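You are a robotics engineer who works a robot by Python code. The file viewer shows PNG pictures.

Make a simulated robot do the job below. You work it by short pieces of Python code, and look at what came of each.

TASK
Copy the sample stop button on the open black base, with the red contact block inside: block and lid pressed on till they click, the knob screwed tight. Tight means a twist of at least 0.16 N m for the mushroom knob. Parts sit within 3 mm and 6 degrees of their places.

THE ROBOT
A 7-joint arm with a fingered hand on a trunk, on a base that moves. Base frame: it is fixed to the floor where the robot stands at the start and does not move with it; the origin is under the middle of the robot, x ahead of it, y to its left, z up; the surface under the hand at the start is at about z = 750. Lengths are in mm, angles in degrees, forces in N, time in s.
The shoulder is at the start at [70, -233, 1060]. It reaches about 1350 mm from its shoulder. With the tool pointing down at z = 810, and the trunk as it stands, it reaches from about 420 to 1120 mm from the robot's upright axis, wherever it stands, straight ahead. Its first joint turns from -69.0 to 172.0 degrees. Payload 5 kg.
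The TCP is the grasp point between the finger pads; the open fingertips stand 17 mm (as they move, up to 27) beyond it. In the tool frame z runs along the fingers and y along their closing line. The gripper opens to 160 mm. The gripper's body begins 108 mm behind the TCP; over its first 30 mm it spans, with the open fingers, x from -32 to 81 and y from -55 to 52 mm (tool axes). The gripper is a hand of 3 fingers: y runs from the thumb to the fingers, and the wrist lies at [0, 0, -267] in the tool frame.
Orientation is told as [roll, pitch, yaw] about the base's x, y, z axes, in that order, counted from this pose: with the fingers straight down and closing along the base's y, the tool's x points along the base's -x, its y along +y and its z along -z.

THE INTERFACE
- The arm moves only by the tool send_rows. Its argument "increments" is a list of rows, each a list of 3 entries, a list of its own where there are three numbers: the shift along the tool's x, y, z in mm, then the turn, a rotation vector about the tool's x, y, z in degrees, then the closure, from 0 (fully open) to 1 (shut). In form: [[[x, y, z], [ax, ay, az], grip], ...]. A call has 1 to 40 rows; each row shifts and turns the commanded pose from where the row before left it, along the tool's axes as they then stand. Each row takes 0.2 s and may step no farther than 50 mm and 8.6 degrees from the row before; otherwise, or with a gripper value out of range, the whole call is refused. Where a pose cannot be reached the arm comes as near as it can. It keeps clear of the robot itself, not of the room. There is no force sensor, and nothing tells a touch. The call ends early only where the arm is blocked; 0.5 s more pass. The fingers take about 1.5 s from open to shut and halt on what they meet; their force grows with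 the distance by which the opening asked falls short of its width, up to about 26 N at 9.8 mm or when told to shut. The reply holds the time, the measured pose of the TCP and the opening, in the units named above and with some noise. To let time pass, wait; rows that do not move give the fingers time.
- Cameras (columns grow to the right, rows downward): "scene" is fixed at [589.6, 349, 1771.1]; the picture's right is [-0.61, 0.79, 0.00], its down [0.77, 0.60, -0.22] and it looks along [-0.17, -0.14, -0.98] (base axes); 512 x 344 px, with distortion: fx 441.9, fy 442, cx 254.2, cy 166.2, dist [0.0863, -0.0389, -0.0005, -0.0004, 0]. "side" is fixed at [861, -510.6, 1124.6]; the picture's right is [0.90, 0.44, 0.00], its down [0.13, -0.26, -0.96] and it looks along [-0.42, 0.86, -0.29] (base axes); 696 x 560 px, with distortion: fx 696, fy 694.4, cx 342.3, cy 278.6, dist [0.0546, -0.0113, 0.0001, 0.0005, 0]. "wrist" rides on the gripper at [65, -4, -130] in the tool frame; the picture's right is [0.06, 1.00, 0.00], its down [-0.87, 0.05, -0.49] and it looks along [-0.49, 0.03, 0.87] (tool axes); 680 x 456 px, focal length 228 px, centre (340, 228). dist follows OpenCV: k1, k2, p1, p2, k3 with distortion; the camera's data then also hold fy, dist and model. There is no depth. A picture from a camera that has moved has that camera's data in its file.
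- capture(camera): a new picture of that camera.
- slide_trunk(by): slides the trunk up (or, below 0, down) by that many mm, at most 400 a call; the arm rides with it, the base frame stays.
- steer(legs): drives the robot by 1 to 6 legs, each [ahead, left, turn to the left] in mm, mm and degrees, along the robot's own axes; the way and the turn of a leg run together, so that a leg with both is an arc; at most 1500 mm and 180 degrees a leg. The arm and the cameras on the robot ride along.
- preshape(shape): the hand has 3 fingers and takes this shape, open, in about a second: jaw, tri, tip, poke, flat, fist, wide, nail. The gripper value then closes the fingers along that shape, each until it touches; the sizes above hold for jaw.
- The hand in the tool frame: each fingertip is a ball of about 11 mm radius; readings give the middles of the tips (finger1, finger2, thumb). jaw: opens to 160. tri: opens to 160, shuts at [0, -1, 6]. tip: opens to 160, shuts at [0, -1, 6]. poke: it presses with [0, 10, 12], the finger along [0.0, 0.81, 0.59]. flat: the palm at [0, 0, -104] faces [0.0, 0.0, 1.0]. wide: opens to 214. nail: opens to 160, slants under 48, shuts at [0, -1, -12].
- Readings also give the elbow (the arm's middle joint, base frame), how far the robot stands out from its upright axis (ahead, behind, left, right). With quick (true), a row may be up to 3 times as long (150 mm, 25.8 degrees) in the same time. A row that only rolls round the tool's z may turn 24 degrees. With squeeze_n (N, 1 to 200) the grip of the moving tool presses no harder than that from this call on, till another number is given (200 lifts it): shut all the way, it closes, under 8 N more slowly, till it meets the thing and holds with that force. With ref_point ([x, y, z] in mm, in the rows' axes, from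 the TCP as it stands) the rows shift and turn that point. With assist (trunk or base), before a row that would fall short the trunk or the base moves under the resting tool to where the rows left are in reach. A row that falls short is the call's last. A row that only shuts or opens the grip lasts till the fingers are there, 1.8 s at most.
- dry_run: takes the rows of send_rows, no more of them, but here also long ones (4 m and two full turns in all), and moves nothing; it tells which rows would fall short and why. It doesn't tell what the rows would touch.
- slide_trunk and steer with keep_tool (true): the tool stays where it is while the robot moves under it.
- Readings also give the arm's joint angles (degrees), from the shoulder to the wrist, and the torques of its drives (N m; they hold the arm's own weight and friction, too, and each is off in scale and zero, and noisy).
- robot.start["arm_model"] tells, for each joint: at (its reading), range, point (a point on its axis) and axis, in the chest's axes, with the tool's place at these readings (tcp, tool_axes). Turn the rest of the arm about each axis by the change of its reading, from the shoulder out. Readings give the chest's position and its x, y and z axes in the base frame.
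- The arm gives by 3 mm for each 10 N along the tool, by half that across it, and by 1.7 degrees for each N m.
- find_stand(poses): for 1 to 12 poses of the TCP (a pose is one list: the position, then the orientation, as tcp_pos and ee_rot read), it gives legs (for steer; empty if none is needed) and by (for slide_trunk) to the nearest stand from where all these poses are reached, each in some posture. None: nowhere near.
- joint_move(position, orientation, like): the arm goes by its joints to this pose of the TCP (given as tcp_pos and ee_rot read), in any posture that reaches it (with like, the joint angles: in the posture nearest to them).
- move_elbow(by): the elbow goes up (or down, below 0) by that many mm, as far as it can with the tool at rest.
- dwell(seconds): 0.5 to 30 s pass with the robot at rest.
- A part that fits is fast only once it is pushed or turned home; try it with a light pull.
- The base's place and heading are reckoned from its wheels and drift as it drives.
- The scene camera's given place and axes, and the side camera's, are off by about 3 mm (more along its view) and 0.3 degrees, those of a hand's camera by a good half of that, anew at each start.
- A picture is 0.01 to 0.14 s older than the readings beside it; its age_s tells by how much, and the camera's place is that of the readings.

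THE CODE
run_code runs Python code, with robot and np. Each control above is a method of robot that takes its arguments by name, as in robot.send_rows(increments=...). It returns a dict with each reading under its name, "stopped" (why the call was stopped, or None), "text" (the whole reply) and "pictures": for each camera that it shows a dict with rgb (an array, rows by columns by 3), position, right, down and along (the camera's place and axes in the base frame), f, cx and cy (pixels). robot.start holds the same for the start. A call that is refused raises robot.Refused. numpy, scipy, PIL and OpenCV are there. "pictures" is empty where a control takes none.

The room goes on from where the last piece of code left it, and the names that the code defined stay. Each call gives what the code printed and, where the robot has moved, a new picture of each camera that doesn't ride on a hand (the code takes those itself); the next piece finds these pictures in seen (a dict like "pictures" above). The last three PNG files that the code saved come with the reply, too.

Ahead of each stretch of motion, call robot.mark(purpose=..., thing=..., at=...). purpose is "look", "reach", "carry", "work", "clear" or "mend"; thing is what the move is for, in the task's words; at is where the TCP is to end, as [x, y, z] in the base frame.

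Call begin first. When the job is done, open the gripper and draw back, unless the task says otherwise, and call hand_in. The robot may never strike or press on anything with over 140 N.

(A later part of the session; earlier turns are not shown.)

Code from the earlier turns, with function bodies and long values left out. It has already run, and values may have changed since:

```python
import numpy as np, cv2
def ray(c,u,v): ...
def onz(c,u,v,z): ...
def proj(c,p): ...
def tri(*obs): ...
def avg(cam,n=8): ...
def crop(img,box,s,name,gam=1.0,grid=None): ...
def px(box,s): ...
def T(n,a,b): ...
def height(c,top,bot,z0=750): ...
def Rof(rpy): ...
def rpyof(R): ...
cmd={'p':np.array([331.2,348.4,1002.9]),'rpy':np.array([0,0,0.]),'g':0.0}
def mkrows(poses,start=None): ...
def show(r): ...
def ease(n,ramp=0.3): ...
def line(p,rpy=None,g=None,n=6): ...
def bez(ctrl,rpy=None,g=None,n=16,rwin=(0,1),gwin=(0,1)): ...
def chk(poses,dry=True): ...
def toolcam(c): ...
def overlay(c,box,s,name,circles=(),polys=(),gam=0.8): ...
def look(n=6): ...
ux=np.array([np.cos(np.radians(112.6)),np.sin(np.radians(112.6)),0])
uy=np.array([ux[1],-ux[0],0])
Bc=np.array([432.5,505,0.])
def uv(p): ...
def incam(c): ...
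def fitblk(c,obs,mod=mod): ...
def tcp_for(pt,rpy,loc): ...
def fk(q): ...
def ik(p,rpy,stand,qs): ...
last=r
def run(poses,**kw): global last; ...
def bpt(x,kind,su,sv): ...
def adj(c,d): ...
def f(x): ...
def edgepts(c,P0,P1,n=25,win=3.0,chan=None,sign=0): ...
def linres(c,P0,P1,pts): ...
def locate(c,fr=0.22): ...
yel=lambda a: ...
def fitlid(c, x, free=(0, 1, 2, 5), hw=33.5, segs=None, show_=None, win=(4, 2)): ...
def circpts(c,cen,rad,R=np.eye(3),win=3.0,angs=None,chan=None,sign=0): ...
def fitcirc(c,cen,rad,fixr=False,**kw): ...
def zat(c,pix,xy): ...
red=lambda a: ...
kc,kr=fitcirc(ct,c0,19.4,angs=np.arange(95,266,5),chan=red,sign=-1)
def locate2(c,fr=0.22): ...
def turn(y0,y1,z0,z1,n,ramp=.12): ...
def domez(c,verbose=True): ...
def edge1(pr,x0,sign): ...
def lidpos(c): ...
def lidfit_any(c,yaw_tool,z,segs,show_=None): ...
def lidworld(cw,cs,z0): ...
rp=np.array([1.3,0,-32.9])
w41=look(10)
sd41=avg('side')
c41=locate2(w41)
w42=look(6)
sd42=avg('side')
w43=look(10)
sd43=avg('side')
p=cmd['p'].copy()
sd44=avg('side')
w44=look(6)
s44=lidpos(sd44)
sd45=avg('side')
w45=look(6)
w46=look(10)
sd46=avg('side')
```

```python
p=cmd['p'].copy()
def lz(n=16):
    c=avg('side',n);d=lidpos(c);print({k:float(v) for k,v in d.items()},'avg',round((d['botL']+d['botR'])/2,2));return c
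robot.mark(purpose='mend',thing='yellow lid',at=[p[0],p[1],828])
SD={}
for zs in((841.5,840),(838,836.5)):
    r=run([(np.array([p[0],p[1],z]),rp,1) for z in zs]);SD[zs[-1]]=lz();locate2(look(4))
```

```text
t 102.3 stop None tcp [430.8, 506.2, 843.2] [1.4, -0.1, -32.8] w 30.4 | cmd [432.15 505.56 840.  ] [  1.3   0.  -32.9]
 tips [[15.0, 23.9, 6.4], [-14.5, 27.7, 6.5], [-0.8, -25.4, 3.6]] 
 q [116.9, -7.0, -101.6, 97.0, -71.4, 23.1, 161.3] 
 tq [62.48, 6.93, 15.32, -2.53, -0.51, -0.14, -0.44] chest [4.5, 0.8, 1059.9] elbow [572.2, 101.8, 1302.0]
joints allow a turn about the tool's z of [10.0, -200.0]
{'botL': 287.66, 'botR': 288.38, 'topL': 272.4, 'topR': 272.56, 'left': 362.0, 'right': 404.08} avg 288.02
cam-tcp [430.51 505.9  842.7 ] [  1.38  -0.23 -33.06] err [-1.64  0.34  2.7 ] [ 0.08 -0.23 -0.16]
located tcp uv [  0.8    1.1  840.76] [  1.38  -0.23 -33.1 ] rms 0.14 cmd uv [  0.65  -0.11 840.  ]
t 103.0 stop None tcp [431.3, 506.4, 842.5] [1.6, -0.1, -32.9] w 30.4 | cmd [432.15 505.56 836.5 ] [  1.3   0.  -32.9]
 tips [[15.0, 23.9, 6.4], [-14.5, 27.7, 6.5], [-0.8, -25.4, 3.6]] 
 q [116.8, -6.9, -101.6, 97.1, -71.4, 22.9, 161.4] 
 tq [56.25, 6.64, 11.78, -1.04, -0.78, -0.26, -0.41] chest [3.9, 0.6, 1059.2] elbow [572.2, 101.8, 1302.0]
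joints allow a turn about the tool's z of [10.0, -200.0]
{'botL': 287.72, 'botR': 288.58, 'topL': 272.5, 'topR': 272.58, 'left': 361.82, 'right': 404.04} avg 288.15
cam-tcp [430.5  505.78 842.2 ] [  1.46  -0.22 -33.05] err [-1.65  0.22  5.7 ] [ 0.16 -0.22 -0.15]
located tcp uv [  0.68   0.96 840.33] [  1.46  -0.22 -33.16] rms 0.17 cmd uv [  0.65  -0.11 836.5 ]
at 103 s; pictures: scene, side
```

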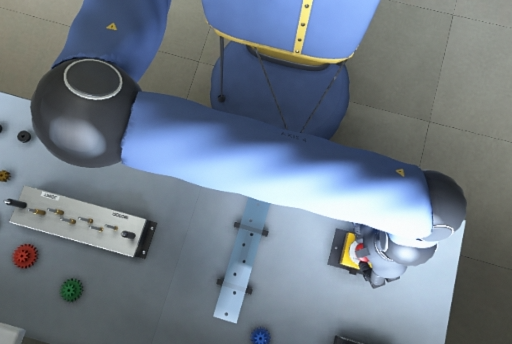

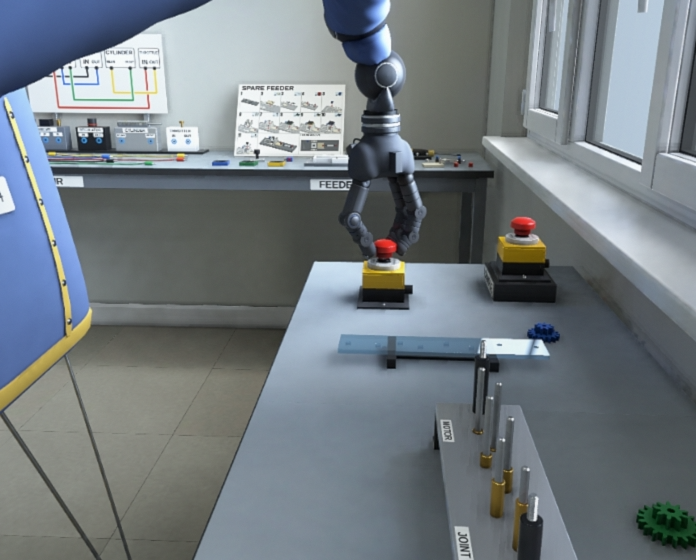

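```python
p=cmd['p']+0.3*uy
robot.mark(purpose='work',thing='yellow lid',at=[p[0],p[1],828])
r=run([(np.array([p[0],p[1],z]),rp,1) for z in(834,831,829,828)]);SD[828]=lz();locate2(look(4))
robot.mark(purpose='clear',thing='mushroom knob',at=[p[0],p[1],841])
r=run([(np.array([p[0],p[1],z]),rp,1) for z in(831,834.5,837.5,839.5,840.3)]+[(np.array([p[0],p[1],840.3]),rp,0.68)])
sd47=lz();domez(sd47);w47=look(8);c47=locate2(w47)
crop(sd47['rgb'],(345,215,425,305),12,'b.png',0.6,10)
crop(w47['rgb'],(255,90,425,270),6,'a.png',0.7,10)
```

```text
t 103.8 stop None tcp [431.1, 506.6, 840.3] [1.6, -0.1, -32.9] w 31.2 | cmd [432.42 505.68 828.  ] [  1.3   0.  -32.9]
 tips [[15.0, 23.9, 6.4], [-14.5, 27.7, 6.5], [-0.8, -25.4, 3.6]] 
 q [116.5, -7.0, -101.7, 96.9, -71.3, 22.7, 161.2] 
 tq [43.0, 2.95, 1.04, 0.34, -0.8, -0.66, -0.44] chest [2.3, 0.3, 1059.5] elbow [571.8, 103.1, 1300.2]
joints allow a turn about the tool's z of [10.0, -200.0]
{'botL': 288.48, 'botR': 288.8, 'topL': 273.16, 'topR': 273.44, 'left': 361.76, 'right': 403.96} avg 288.64
cam-tcp [431.87 505.47 840.77] [  1.54  -0.1  -33.05] err [-0.56 -0.2  12.77] [ 0.24 -0.1  -0.15]
located tcp uv [  0.89   1.11 838.72] [  1.54  -0.1  -33.14] rms 0.22 cmd uv [  0.65   0.19 828.  ]
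t 105.9 stop None tcp [432.8, 506.8, 840.6] [1.3, -0.1, -32.9] w 52.1 | cmd [432.42 505.68 840.3 ] [  1.3   0.  -32.9]
 tips [[14.6, 35.8, 6.1], [-14.7, 37.2, 6.8], [0.5, -37.2, 4.3]] 
 q [116.6, -6.9, -101.5, 97.0, -71.7, 22.9, 161.2] 
 tq [66.92, 8.09, 18.79, -3.03, -0.8, -0.26, -0.43] chest [4.0, 1.8, 1058.9] elbow [570.8, 103.7, 1300.0]
joints allow a turn about the tool's z of [10.0, -200.0]
{'botL': 288.58, 'botR': 288.94, 'topL': 273.38, 'topR': 273.46, 'left': 362.32, 'right': 404.26} avg 288.76
top [239.4 239.4] dark steps [247.56 253.3  258.9 ]
cam-tcp [431.9  505.23 840.3 ] [  1.33  -0.15 -33.05] err [-0.52 -0.45 -0.  ] [ 0.03 -0.15 -0.15]
located tcp uv [ -0.06   1.68 838.73] [  1.33  -0.15 -33.11] rms 0.5 cmd uv [  0.65   0.19 840.3 ]
at 106 s; pictures: scene, side, b.png, a.png
```

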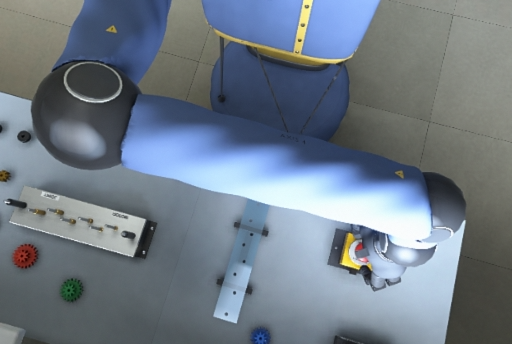

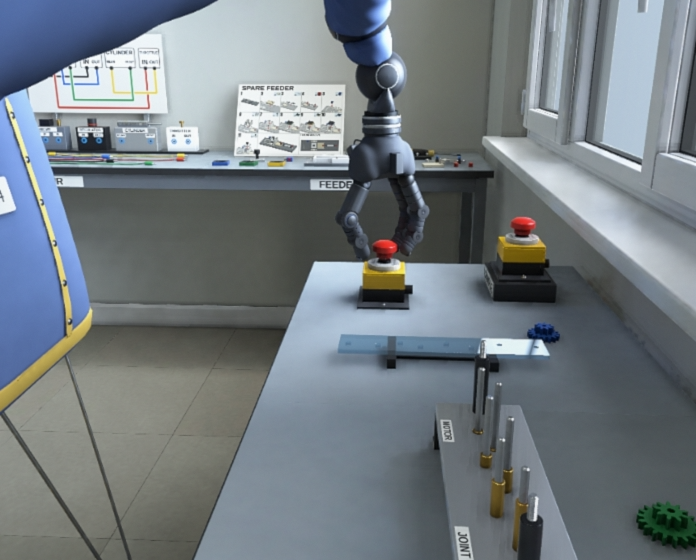

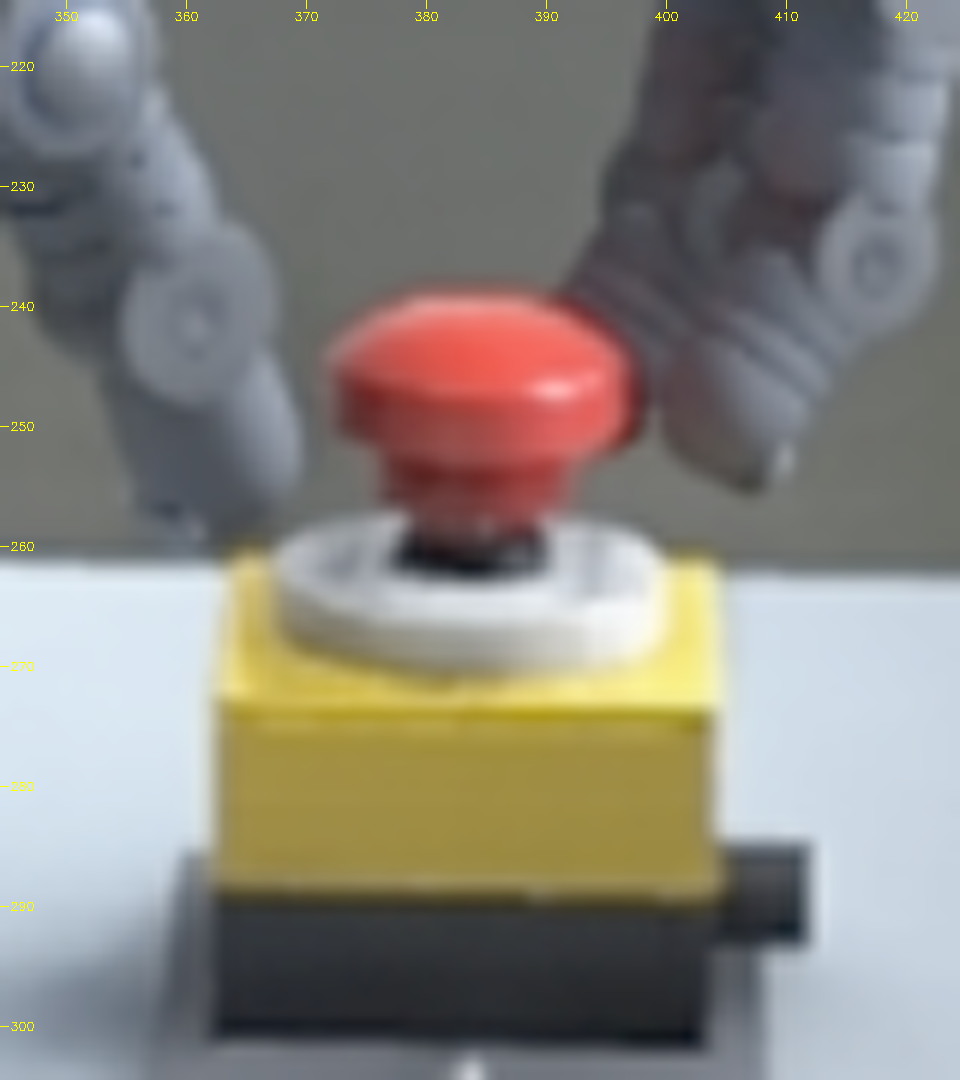

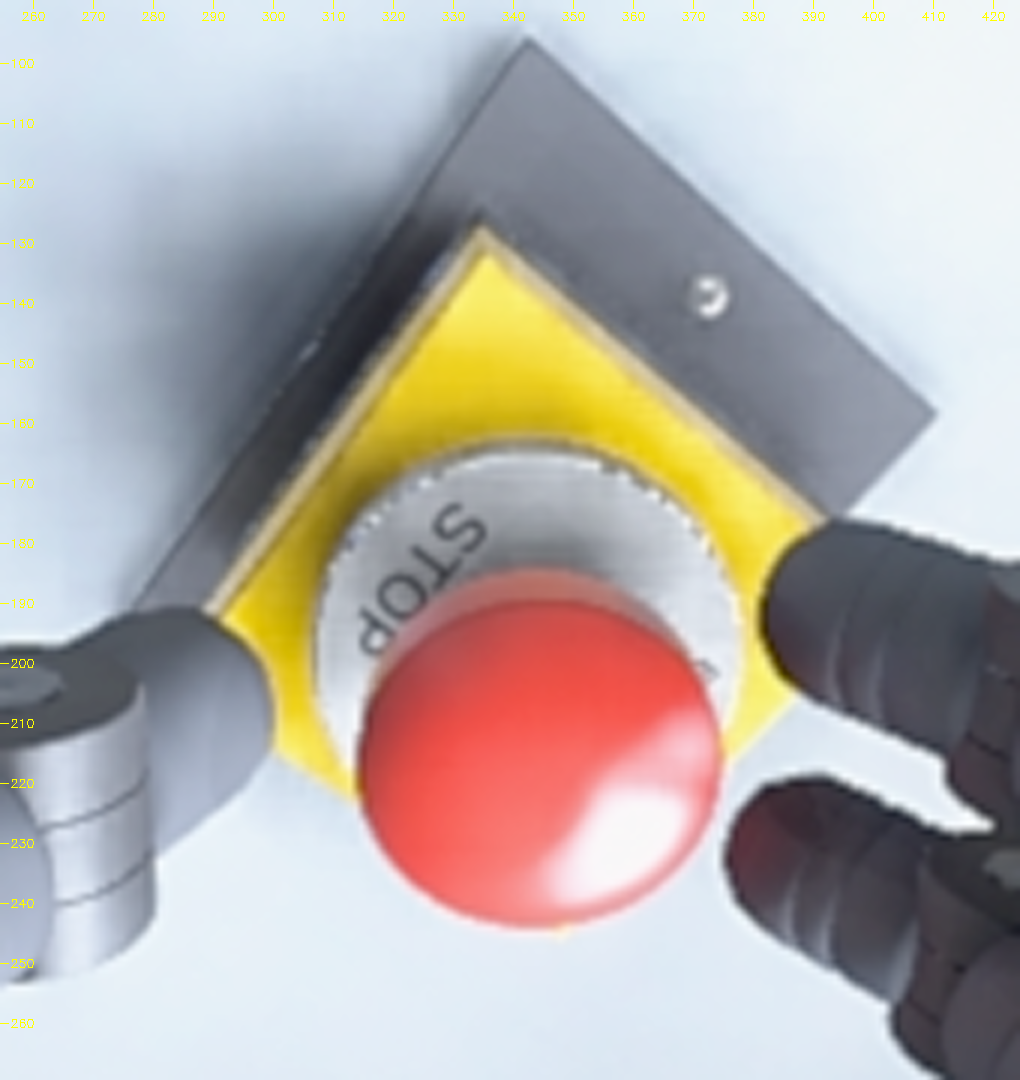

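```python
AXP=Bc+0.35*ux+3.7*uy
ref=np.array([0.,2.4,0])
Y0,Y1=294.,-36.
def unwind(z,g=0.665,yend=Y0):
    y=cmd['rpy'][2];a=AXP+[0,0,z]
    ps=[(a,np.array([0,0,y+7.5]),g)]
    n=int(np.ceil((yend-7.5-(y+7.5))/23.5))
    ps+=[(a,np.array([0,0,yy]),g) for yy in np.linspace(y+7.5,yend-7.5,n+1)[1:]]
    rp_=np.array([0,0,yend]);ps.append((a-Rof(rp_)@ref,rp_,g))
    return ps
ps=unwind(842.0)
robot.mark(purpose='reach',thing='mushroom knob',at=ps[-1][0].tolist())
chk(ps,False);r=run(ps)
w48=look(8);c48=locate2(w48);sd48=lz()
kc,_=fitcirc(incam(w48),[1.4,1.5,0.8],kr,angs=np.arange(95,266,5),fixr=True,chan=red,sign=-1)
crop(w48['rgb'],(255,90,425,270),6,'a.png',0.7,10)
```

```text
16 rows max 3.912136628493437 22.2786
t 109.9 stop None tcp [433.3, 505.3, 842.2] [0.1, -0.1, -66.0] w 54.1 | cmd [433.59 505.77 842.  ] [  0.   0. 294.]
 tips [[14.7, 36.7, 6.5], [-14.7, 37.2, 6.8], [-0.3, -37.9, 4.5]] 
 q [137.9, -15.1, -125.2, 99.9, -33.8, 37.6, -151.6] 
 tq [57.47, 16.86, 7.97, -6.62, -0.92, -0.23, -0.55] chest [4.0, 1.9, 1059.7] elbow [428.6, 118.2, 1442.4]
joints allow a turn about the tool's z of [340.0, -10.0]
cam-tcp [432.94 506.7  842.62] [  0.11  -0.1  -65.86] err [-0.65  0.93  0.62] [   0.11   -0.1  -359.86]
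located tcp uv [ -0.96   2.93 839.49] [  0.11  -0.1  -66.02] rms 0.13 cmd uv [  0.29   1.3  842.  ]
{'botL': 288.56, 'botR': 288.98, 'topL': 272.78, 'topR': 273.48, 'left': 362.32, 'right': 404.26} avg 288.77
circle [-2.12  2.43  6.43] r 19.38 rms 0.35 34
at 110 s; pictures: scene, side, a.png
```

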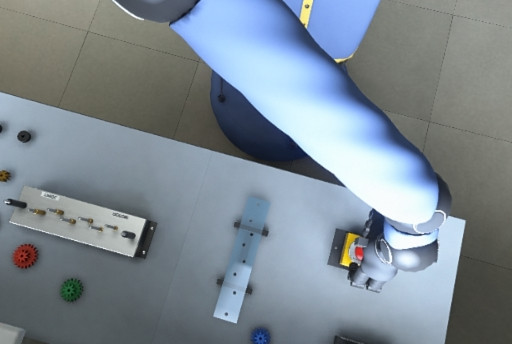

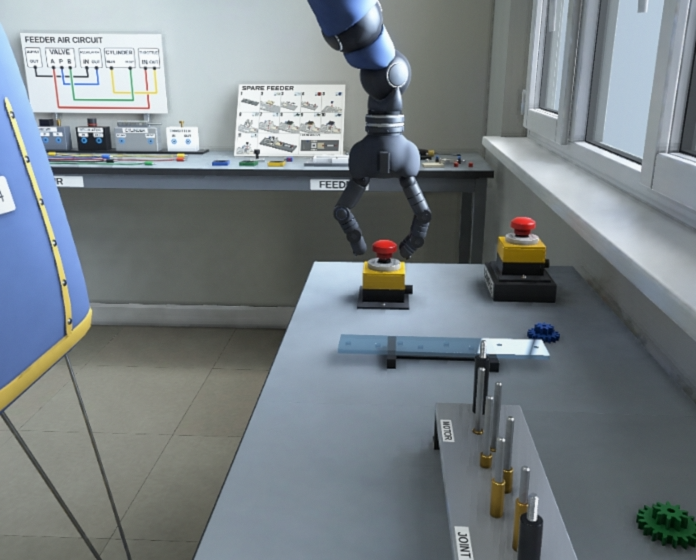

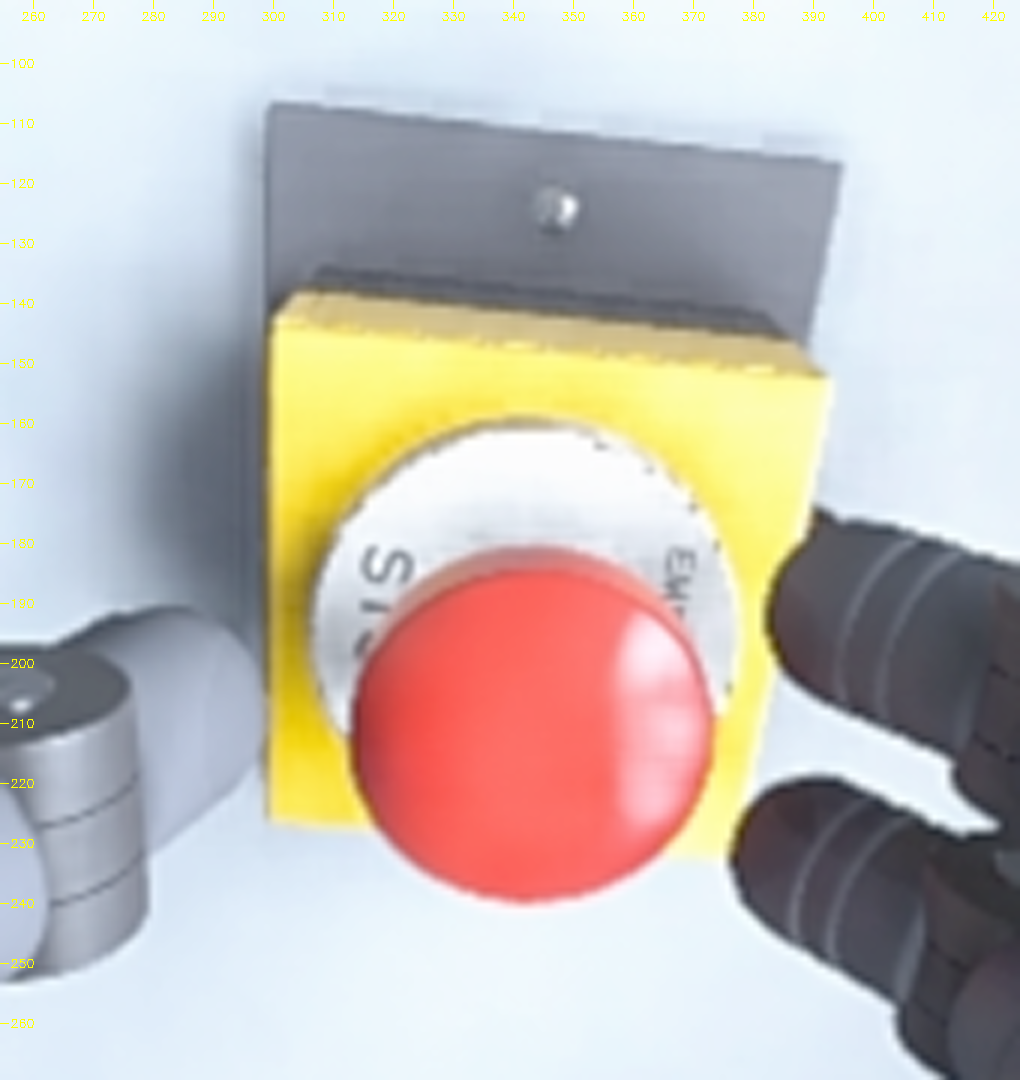

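```python
p=cmd['p']+0.3*ux-0.2*uy;rp=cmd['rpy'].copy()
robot.mark(purpose='reach',thing='mushroom knob',at=p.tolist())
r=run([(p,rp,0.72),(p,rp,1.0),(p,rp,1.0),(p-[0,0,1.5],rp,1.0),(p-[0,0,3],rp,1.0)],squeeze_n=10)
sd49=lz();w49=look(6);locate2(w49)
def sweep(deg,n,ref,ramp=.15):
    global last
    s_=ease(n,ramp);d=np.diff(np.r_[0,s_])*deg
    print('max step',d.max())
    r=robot.send_rows(increments=[[[0,0,0],[0,0,float(a)],1.0] for a in d],ref_point=[float(x) for x in ref])
    piv=cmd['p']+Rof(cmd['rpy'])@ref;cmd['rpy']=cmd['rpy']-[0,0,deg];cmd['p']=piv-Rof(cmd['rpy'])@ref
    last=r;show(r)
    for k in r:
        if k.startswith(('out of','blocked','joints allow')): print(k,r[k])
    return r
ref=np.array([0.1,2.2,0])
robot.mark(purpose='work',thing='mushroom knob',at=cmd['p'].tolist())
try:
    r=sweep(328,24,ref)
    sd50=lz();domez(sd50);w50=look(6);locate2(w50)
    crop(sd50['rgb'],(345,215,425,305),12,'b.png',0.6,10)
    crop(w50['rgb'],(255,90,425,270),6,'a.png',0.7,10)
except robot.Refused as e: print('refused',e)
```

```text
t 112.7 stop None tcp [434.0, 506.2, 841.9] [0.3, 0.0, -66.0] w 33.0 | cmd [433.29 505.97 839.  ] [  0.   0. 294.]
 tips [[15.2, 24.5, 5.9], [-13.7, 26.7, 5.7], [-0.1, -27.2, 4.1]] 
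 q [137.9, -15.2, -125.2, 99.8, -33.8, 37.5, -151.3] 
 tq [53.85, 15.33, 7.48, -4.81, -0.76, 0.14, -0.55] chest [3.9, 1.8, 1059.8] elbow [431.5, 123.6, 1442.6]
joints allow a turn about the tool's z of [340.0, -10.0]
{'botL': 288.54, 'botR': 288.78, 'topL': 272.7, 'topR': 273.44, 'left': 361.78, 'right': 403.9} avg 288.66
cam-tcp [433.96 506.96 841.02] [  0.16  -0.09 -66.23] err [0.67 0.99 2.02] [   0.16   -0.09 -360.23]
located tcp uv [  0.02   2.79 839.57] [  0.16  -0.09 -66.29] rms 0.13 cmd uv [  0.59   1.1  839.  ]
max step 15.310990350716061
t 117.7 stop None tcp [435.1, 506.4, 839.8] [0.3, 0.0, -33.9] w 32.4 | cmd [434.11 505.08 839.  ] [  0.   0. -34.]
 tips [[15.2, 24.5, 5.9], [-13.7, 26.7, 5.7], [-0.1, -27.2, 4.1]] 
 q [115.6, -7.0, -100.9, 95.8, -73.2, 23.4, 160.9] 
 tq [65.2, 7.45, 16.91, -2.32, -1.16, -0.18, -0.55] chest [4.5, 1.3, 1058.8] elbow [575.2, 105.1, 1292.8]
joints allow a turn about the tool's z of [10.0, -210.0]
{'botL': 288.48, 'botR': 288.94, 'topL': 272.98, 'topR': 273.44, 'left': 361.76, 'right': 403.84} avg 288.71
top [240.3 240.3] dark steps [248.42 253.64 259.16]
cam-tcp [434.18 507.11 840.68] [  0.34   0.04 -34.01] err [0.07 2.03 1.68] [ 0.34  0.04 -0.01]
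located tcp uv [ -0.17   3.5  838.18] [  0.34   0.04 -33.91] rms 0.32 cmd uv [ -0.55   1.52 839.  ]
at 118 s; pictures: scene, side, b.png, a.png
```

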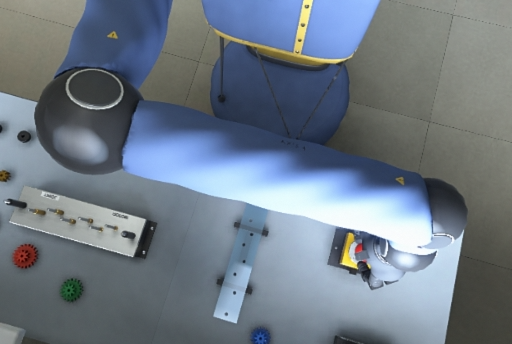

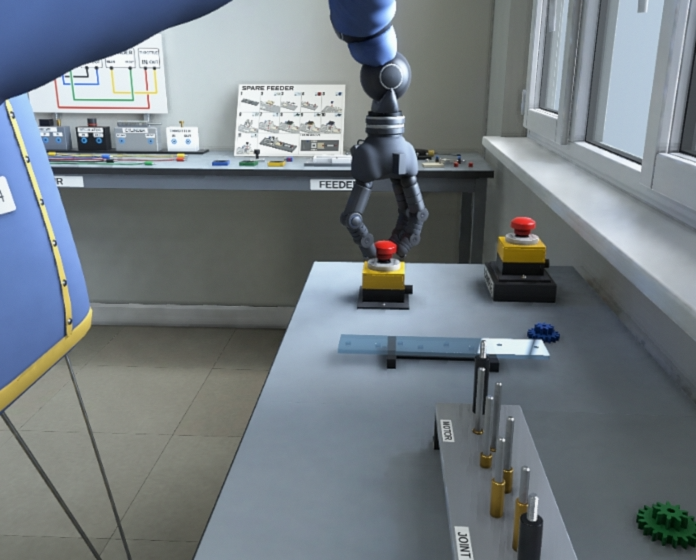

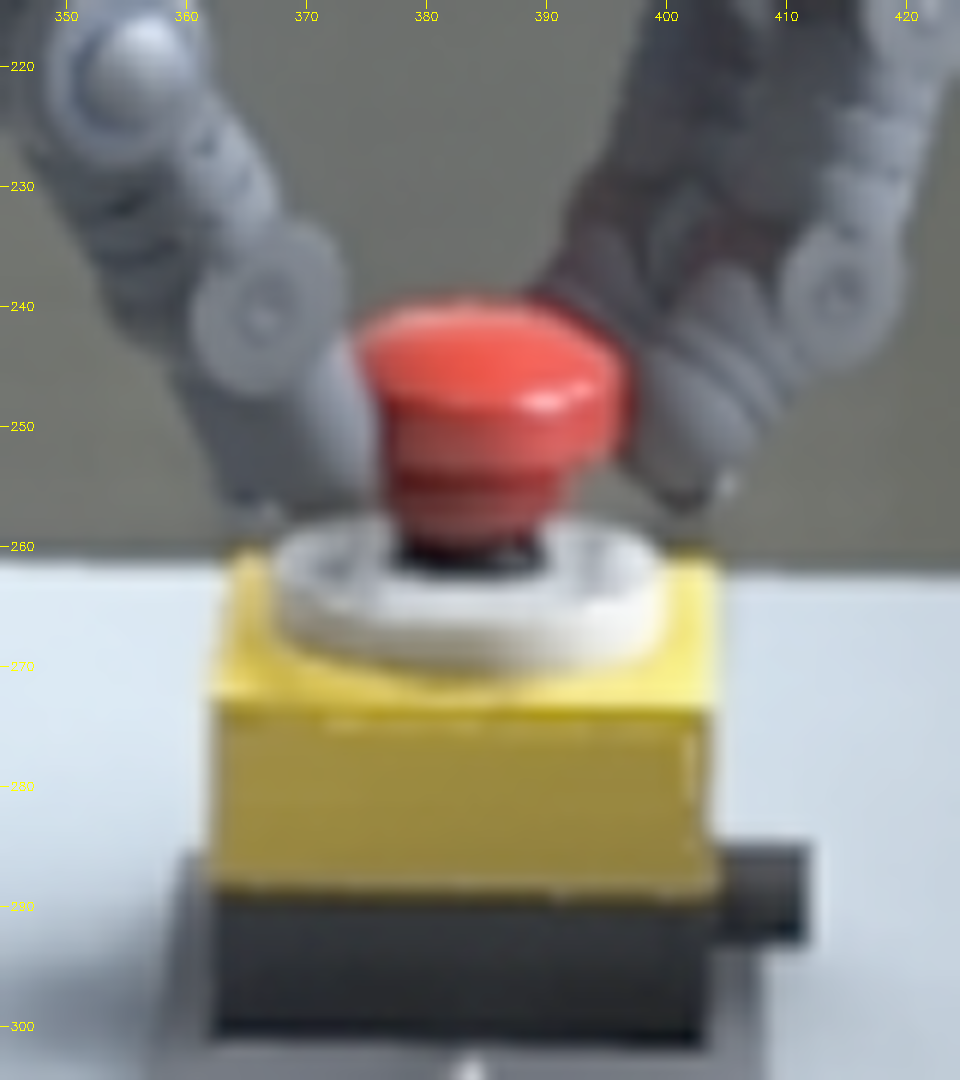

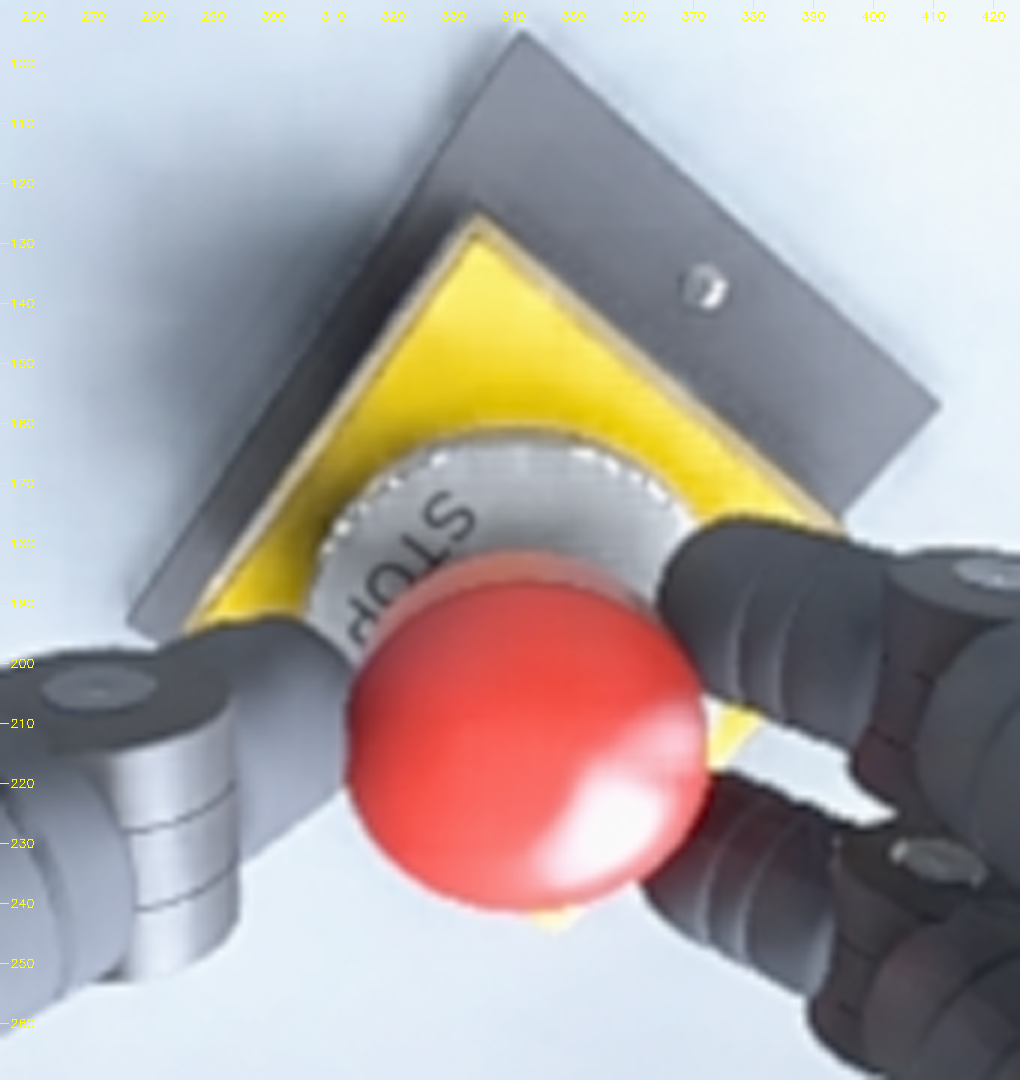

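```python
AXP=Bc+0.6*ux+3.4*uy
def cycle(zg,pre=3.0,deg=328,n=22,sq=10):
    global r
    robot.mark(purpose='reach',thing='mushroom knob',at=(AXP+[0,0,zg]).tolist())
    ps=[(cmd['p'].copy(),cmd['rpy'].copy(),0.68)]+unwind(zg,g=0.68)
    p,rp=ps[-1][0],ps[-1][1]
    ps+=[(p,rp,1.0),(p-[0,0,pre/2],rp,1.0),(p-[0,0,pre],rp,1.0)]
    r=run(ps,squeeze_n=sq)
    if r['grip_width']>36 or r['grip_width']<27: print('grip odd');return
    c=lz(8);domez(c)
    robot.mark(purpose='work',thing='mushroom knob',at=cmd['p'].tolist())
    r=sweep(deg,n,ref)
    c=lz();domez(c);w=look(6);locate2(w)
    crop(c['rgb'],(345,215,425,305),12,'b.png',0.6,10)
    crop(w['rgb'],(255,90,425,270),6,'a.png',0.7,10)
    return c,w
sd51,w51=cycle(840.7)
```

```text
t 124.3 stop None tcp [433.4, 507.1, 838.9] [0.1, 0.1, -65.9] w 32.8 | cmd [433.44 505.87 837.7 ] [  0.   0. 294.]
 tips [[15.0, 25.5, 6.1], [-13.7, 26.7, 5.7], [-0.1, -27.2, 4.1]] 
 q [138.4, -15.5, -126.0, 100.0, -32.2, 37.6, -150.7] 
 tq [51.97, 14.53, 8.08, -5.76, -0.16, -0.16, -0.47] chest [3.8, -0.1, 1058.7] elbow [423.7, 121.3, 1440.0]
joints allow a turn about the tool's z of [340.0, 0.0]
{'botL': 288.58, 'botR': 288.96, 'topL': 273.0, 'topR': 273.46, 'left': 361.78, 'right': 403.88} avg 288.77
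top [240.36 240.34] dark steps [248.44 253.72 259.86]
max step 16.702332932850677
t 129.1 stop None tcp [434.9, 505.9, 837.7] [0.0, 0.0, -34.0] w 32.4 | cmd [434.26 504.98 837.7 ] [  0.   0. -34.]
 tips [[15.0, 25.5, 6.1], [-13.7, 26.7, 5.7], [-0.1, -27.2, 4.1]] 
 q [116.7, -7.3, -102.4, 96.0, -71.3, 24.5, 161.5] 
 tq [65.93, 8.33, 18.4, -2.57, -0.61, -0.14, -0.43] chest [4.6, 1.6, 1060.6] elbow [568.7, 109.3, 1301.6]
joints allow a turn about the tool's z of [10.0, -190.0]
{'botL': 288.5, 'botR': 288.86, 'topL': 273.4, 'topR': 273.44, 'left': 361.76, 'right': 403.9} avg 288.68
top [240.72 240.66] dark steps [249.1  254.36 259.66]
cam-tcp [432.69 506.09 837.67] [  0.07   0.03 -34.12] err [-1.57  1.11 -0.03] [ 0.07  0.03 -0.12]
located tcp uv [ -0.75   3.38 836.08] [  0.07   0.03 -34.23] rms 0.31 cmd uv [ -0.69   1.62 837.7 ]
at 129 s; pictures: scene, side, b.png, a.png
```

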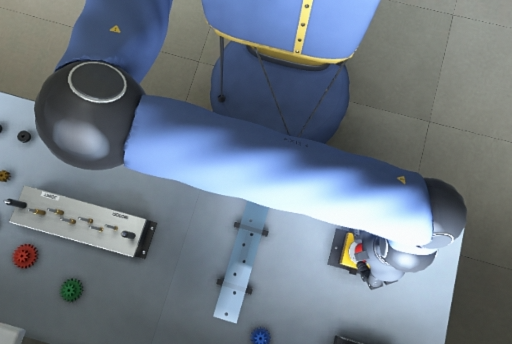

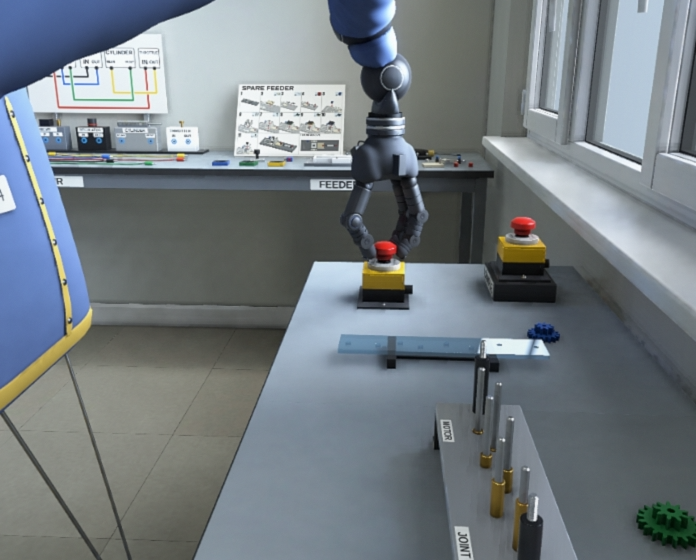

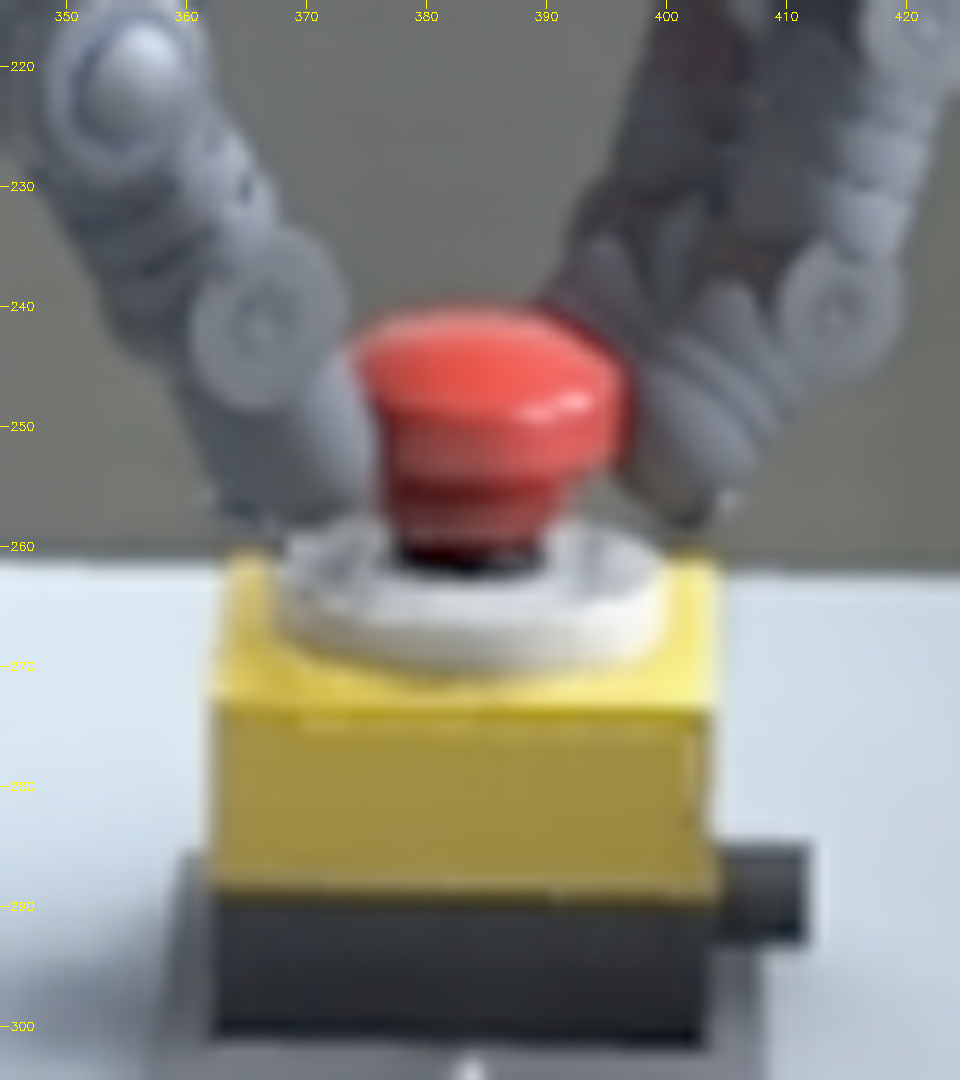

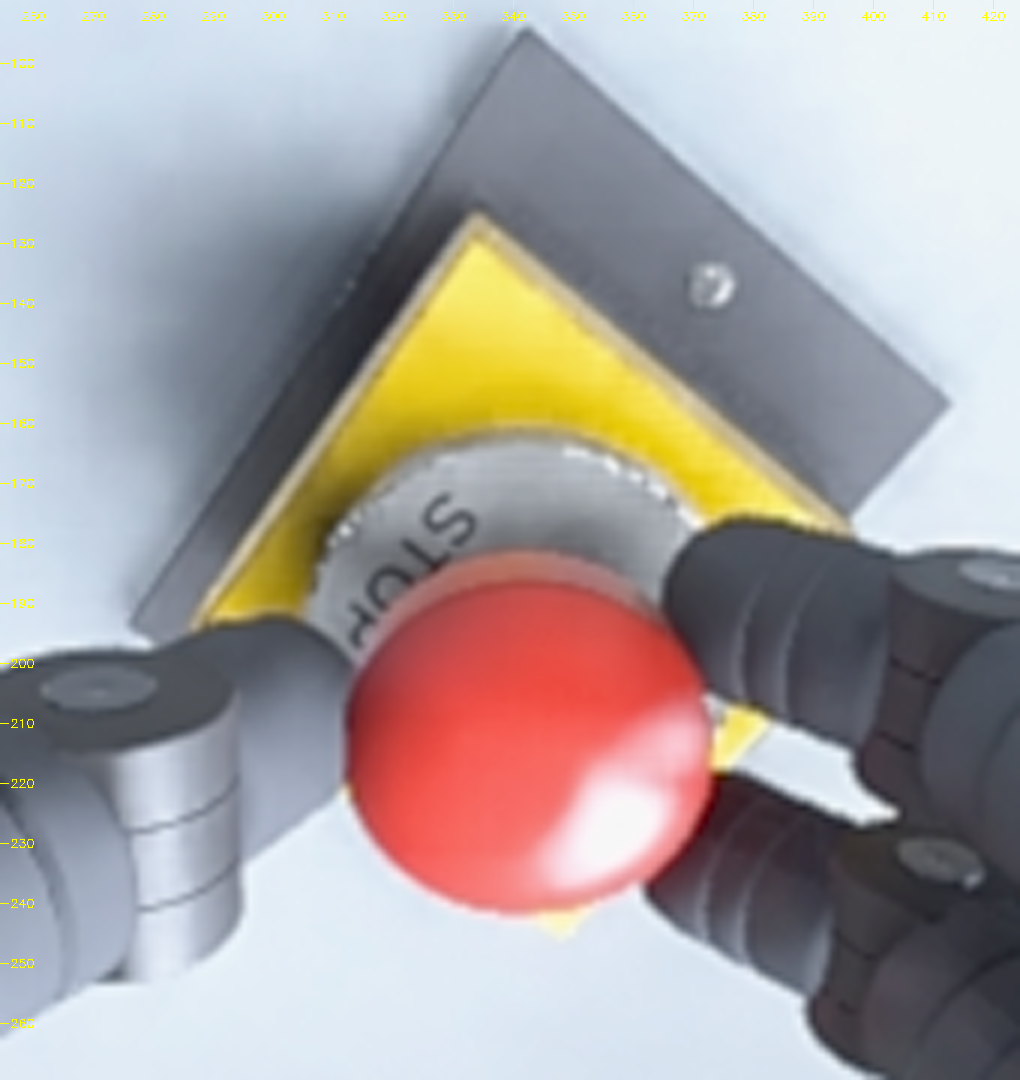

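```python
sd52,w52=cycle(839.2,pre=3.2)
```

```text
t 135.7 stop None tcp [433.8, 508.1, 837.5] [-0.1, 0.0, -65.9] w 30.4 | cmd [433.44 505.87 836.  ] [  0.   0. 294.]
 tips [[14.9, 25.0, 7.2], [-13.7, 26.7, 5.7], [-0.3, -27.7, 5.6]] 
 q [138.3, -15.8, -126.4, 99.8, -31.7, 37.8, -150.7] 
 tq [51.81, 15.74, 5.41, -5.11, -0.8, -0.04, -0.47] chest [3.7, 1.6, 1059.2] elbow [426.6, 124.5, 1442.9]
joints allow a turn about the tool's z of [340.0, 0.0]
{'botL': 288.56, 'botR': 288.8, 'topL': 272.76, 'topR': 273.46, 'left': 361.78, 'right': 403.88} avg 288.68
top [240.72 240.66] dark steps [249.06 254.44 259.72]
max step 16.702332932850677
t 140.6 stop None tcp [434.5, 505.4, 836.4] [0.1, -0.2, -34.0] w 29.8 | cmd [434.26 504.98 836.  ] [  0.   0. -34.]
 tips [[14.9, 25.0, 7.2], [-15.1, 25.5, 7.3], [0.4, -27.1, 5.0]] 
 q [117.1, -7.4, -102.7, 96.2, -70.8, 24.6, 161.7] 
 tq [63.49, 8.03, 17.08, -2.36, -1.12, 0.14, -0.42] chest [4.6, 2.4, 1058.6] elbow [570.2, 104.2, 1306.2]
joints allow a turn about the tool's z of [10.0, -190.0]
{'botL': 288.58, 'botR': 288.78, 'topL': 273.46, 'topR': 273.44, 'left': 361.78, 'right': 403.94} avg 288.68
top [241.34 241.32] dark steps [249.64 254.96 260.36]
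cam-tcp [433.27 505.72 837.44] [  0.2   -0.11 -34.04] err [-0.99  0.74  1.44] [ 0.2  -0.11 -0.04]
located tcp uv [ -0.55   2.71 835.54] [  0.2   -0.11 -34.16] rms 0.36 cmd uv [ -0.69   1.62 836.  ]
at 141 s; pictures: scene, side, b.png, a.png
```

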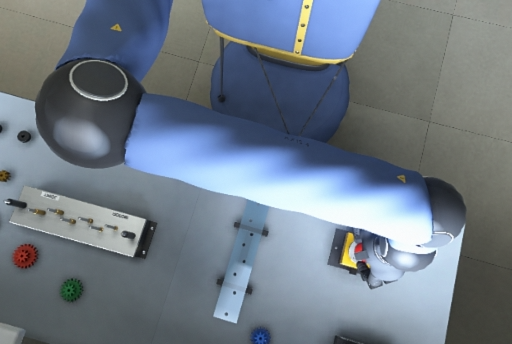

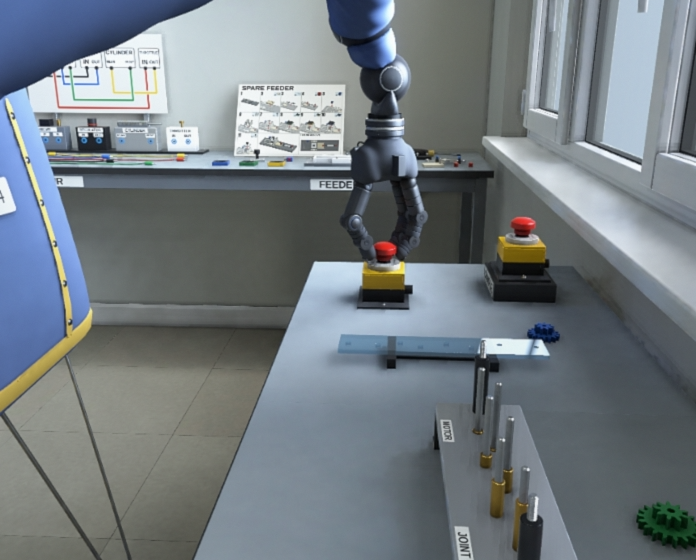

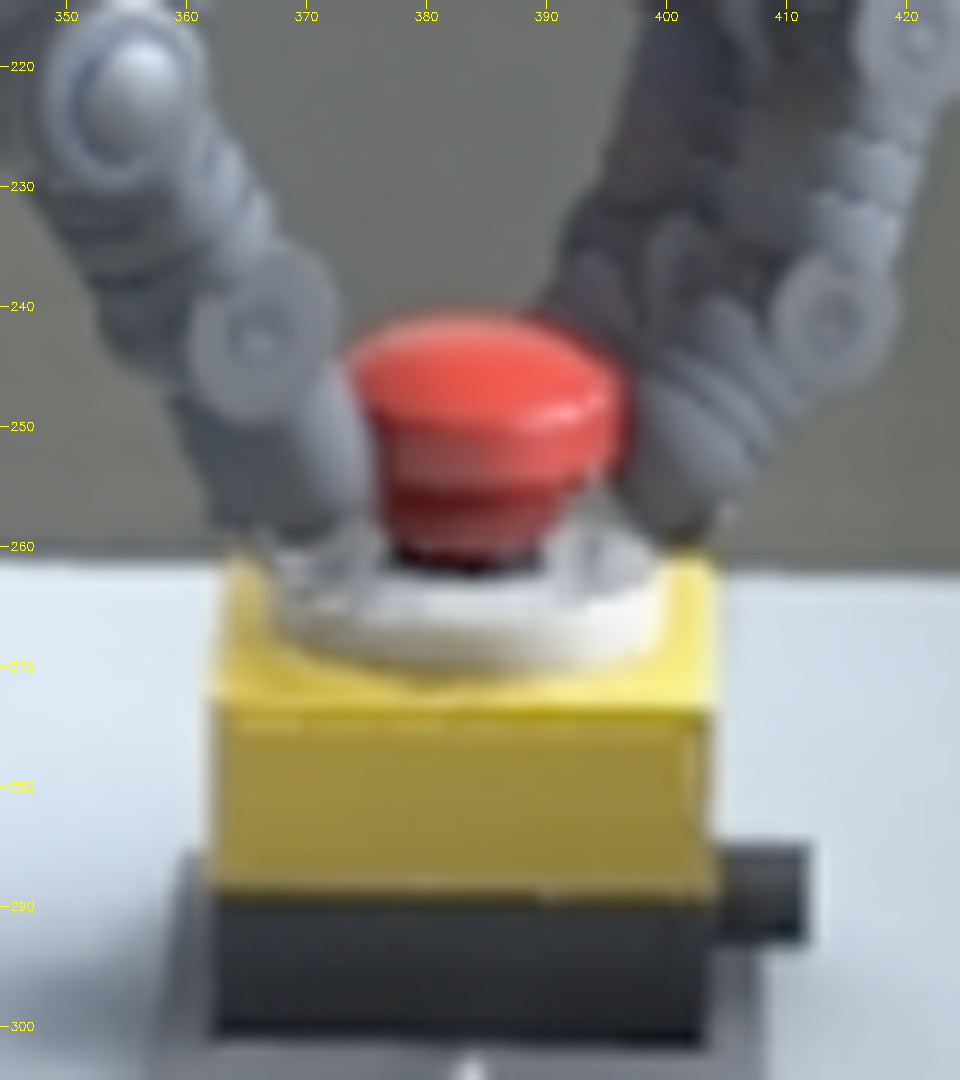

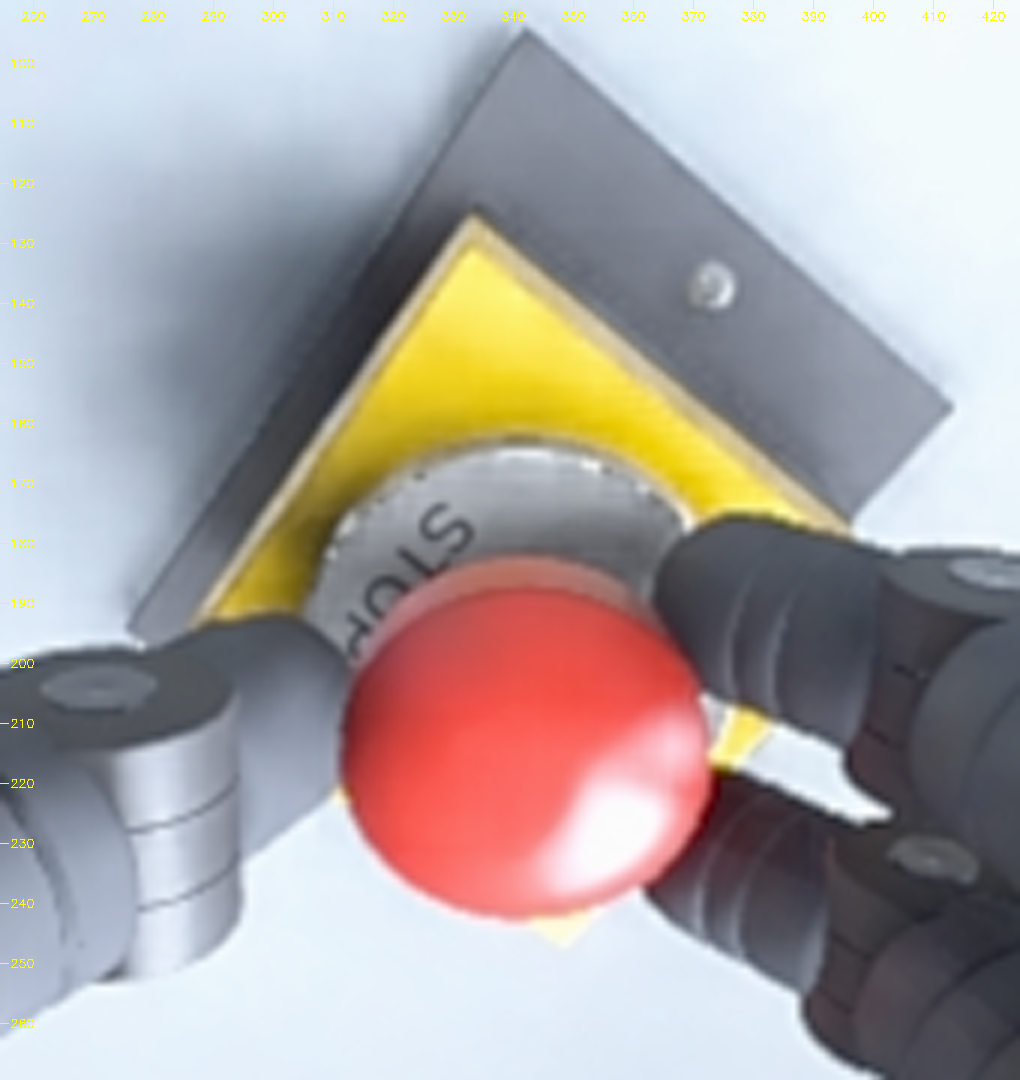

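```python
def regrip(zg,pre,sq=10):
    global r
    robot.mark(purpose='reach',thing='mushroom knob',at=(AXP+[0,0,zg]).tolist())
    ps=[(cmd['p'].copy(),cmd['rpy'].copy(),0.68)]+unwind(zg,g=0.68)
    p,rp=ps[-1][0],ps[-1][1]
    ps+=[(p,rp,1.0),(p-[0,0,pre/2],rp,1.0),(p-[0,0,pre],rp,1.0)]
    r=run(ps,squeeze_n=sq)
regrip(838.0,2.8,sq=11)
c=lz(8);domez(c)
robot.mark(purpose='work',thing='mushroom knob',at=cmd['p'].tolist())
for k in range(3):
    r=sweep(109,8,ref,ramp=.2)
    c=lz(8);domez(c)
    lag=(r['ee_rot'][2]-cmd['rpy'][2]+180)%360-180
    print('== j7 torque',r['joint torques'][6],'lag',round(lag,2))
    if r['joint torques'][6]>-0.32 or lag>0.55: break
sd53=c;w53=look(6)
crop(c['rgb'],(345,215,425,305),12,'b.png',0.6,10)
crop(w53['rgb'],(255,90,425,270),6,'a.png',0.7,10)
```

```text
t 147.3 stop None tcp [432.7, 507.8, 836.2] [0.2, 0.0, -65.9] w 31.9 | cmd [433.44 505.87 835.2 ] [  0.   0. 294.]
 tips [[14.9, 25.7, 6.4], [-15.2, 26.0, 5.2], [0.1, -27.2, 4.6]] 
 q [138.3, -15.8, -126.2, 99.9, -32.0, 37.5, -150.7] 
 tq [52.86, 15.4, 6.12, -5.28, -0.69, -0.08, -0.47] chest [4.7, 1.2, 1060.4] elbow [424.4, 126.1, 1444.7]
joints allow a turn about the tool's z of [340.0, 0.0]
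{'botL': 288.5, 'botR': 288.8, 'topL': 272.66, 'topR': 273.44, 'left': 361.78, 'right': 403.86} avg 288.65
top [241.38 241.34] dark steps [249.56 254.86 260.36]
max step 15.721540247608372
t 149.3 stop None tcp [436.3, 509.5, 835.9] [-0.2, 0.0, -174.8] w 31.6 | cmd [435.12 509.04 835.2 ] [  0.   0. 185.]
 tips [[14.9, 25.7, 6.4], [-15.2, 26.0, 5.2], [0.1, -27.2, 4.6]] 
 q [123.4, -9.0, -109.9, 97.1, -60.2, 29.2, -53.9] 
 tq [61.36, 9.41, 15.2, -3.41, -0.82, 0.23, -0.46] chest [4.0, -0.1, 1058.8] elbow [536.8, 107.6, 1353.0]
joints allow a turn about the tool's z of [230.0, -120.0]
{'botL': 288.46, 'botR': 288.64, 'topL': 273.72, 'topR': 273.3, 'left': 361.78, 'right': 403.82} avg 288.55
top [233.86 233.8 ] dark steps [248.28 260.32]
== j7 torque -0.46 lag 0.2
max step 15.721540247608372
t 151.3 stop None tcp [437.6, 506.6, 835.8] [0.0, -0.2, 76.2] w 28.4 | cmd [437.57 506.43 835.2 ] [ 0.  0. 76.]
 tips [[15.1, 18.0, 4.9], [-14.0, 29.1, 7.3], [-0.5, -24.3, 3.7]] 
 q [117.2, -7.3, -103.2, 95.9, -70.3, 24.7, 51.4] 
 tq [65.9, 8.64, 16.93, -3.33, -0.8, -0.4, -0.38] chest [4.3, -0.2, 1059.3] elbow [569.3, 105.2, 1304.1]
joints allow a turn about the tool's z of [120.0, -190.0]
{'botL': 283.54, 'botR': 285.74, 'topL': 276.12, 'topR': 270.56, 'left': 359.64, 'right': 399.62} avg 284.64
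top [238.06 238.  ] dark steps [245.1  250.54 256.36]
== j7 torque -0.38 lag 0.2
max step 15.721540247608372
t 153.4 stop None tcp [434.5, 506.6, 836.6] [0.1, 0.2, -33.0] w 27.0 | cmd [434.29 504.96 835.2 ] [  0.   0. -33.]
 tips [[14.9, 19.0, 5.7], [-14.7, 28.2, 6.6], [-0.5, -24.3, 3.7]] 
 q [116.6, -7.2, -102.5, 96.2, -70.9, 24.2, 160.7] 
 tq [64.14, 8.55, 15.14, -2.49, -1.1, -0.23, -0.37] chest [4.9, 1.2, 1060.6] elbow [573.2, 105.3, 1299.5]
joints allow a turn about the tool's z of [10.0, -190.0]
{'botL': 284.92, 'botR': 288.1, 'topL': 270.4, 'topR': 272.46, 'left': 357.68, 'right': 408.42} avg 286.51
top [240.52 240.48] dark steps [248.48 254.18 259.46]
== j7 torque -0.37 lag 0.0
cam-tcp [432.7  506.37 836.38] [  0.2    0.21 -33.08] err [-1.59  1.41  1.18] [ 0.2   0.21 -0.08]
at 153 s; pictures: scene, side, b.png, a.png
```

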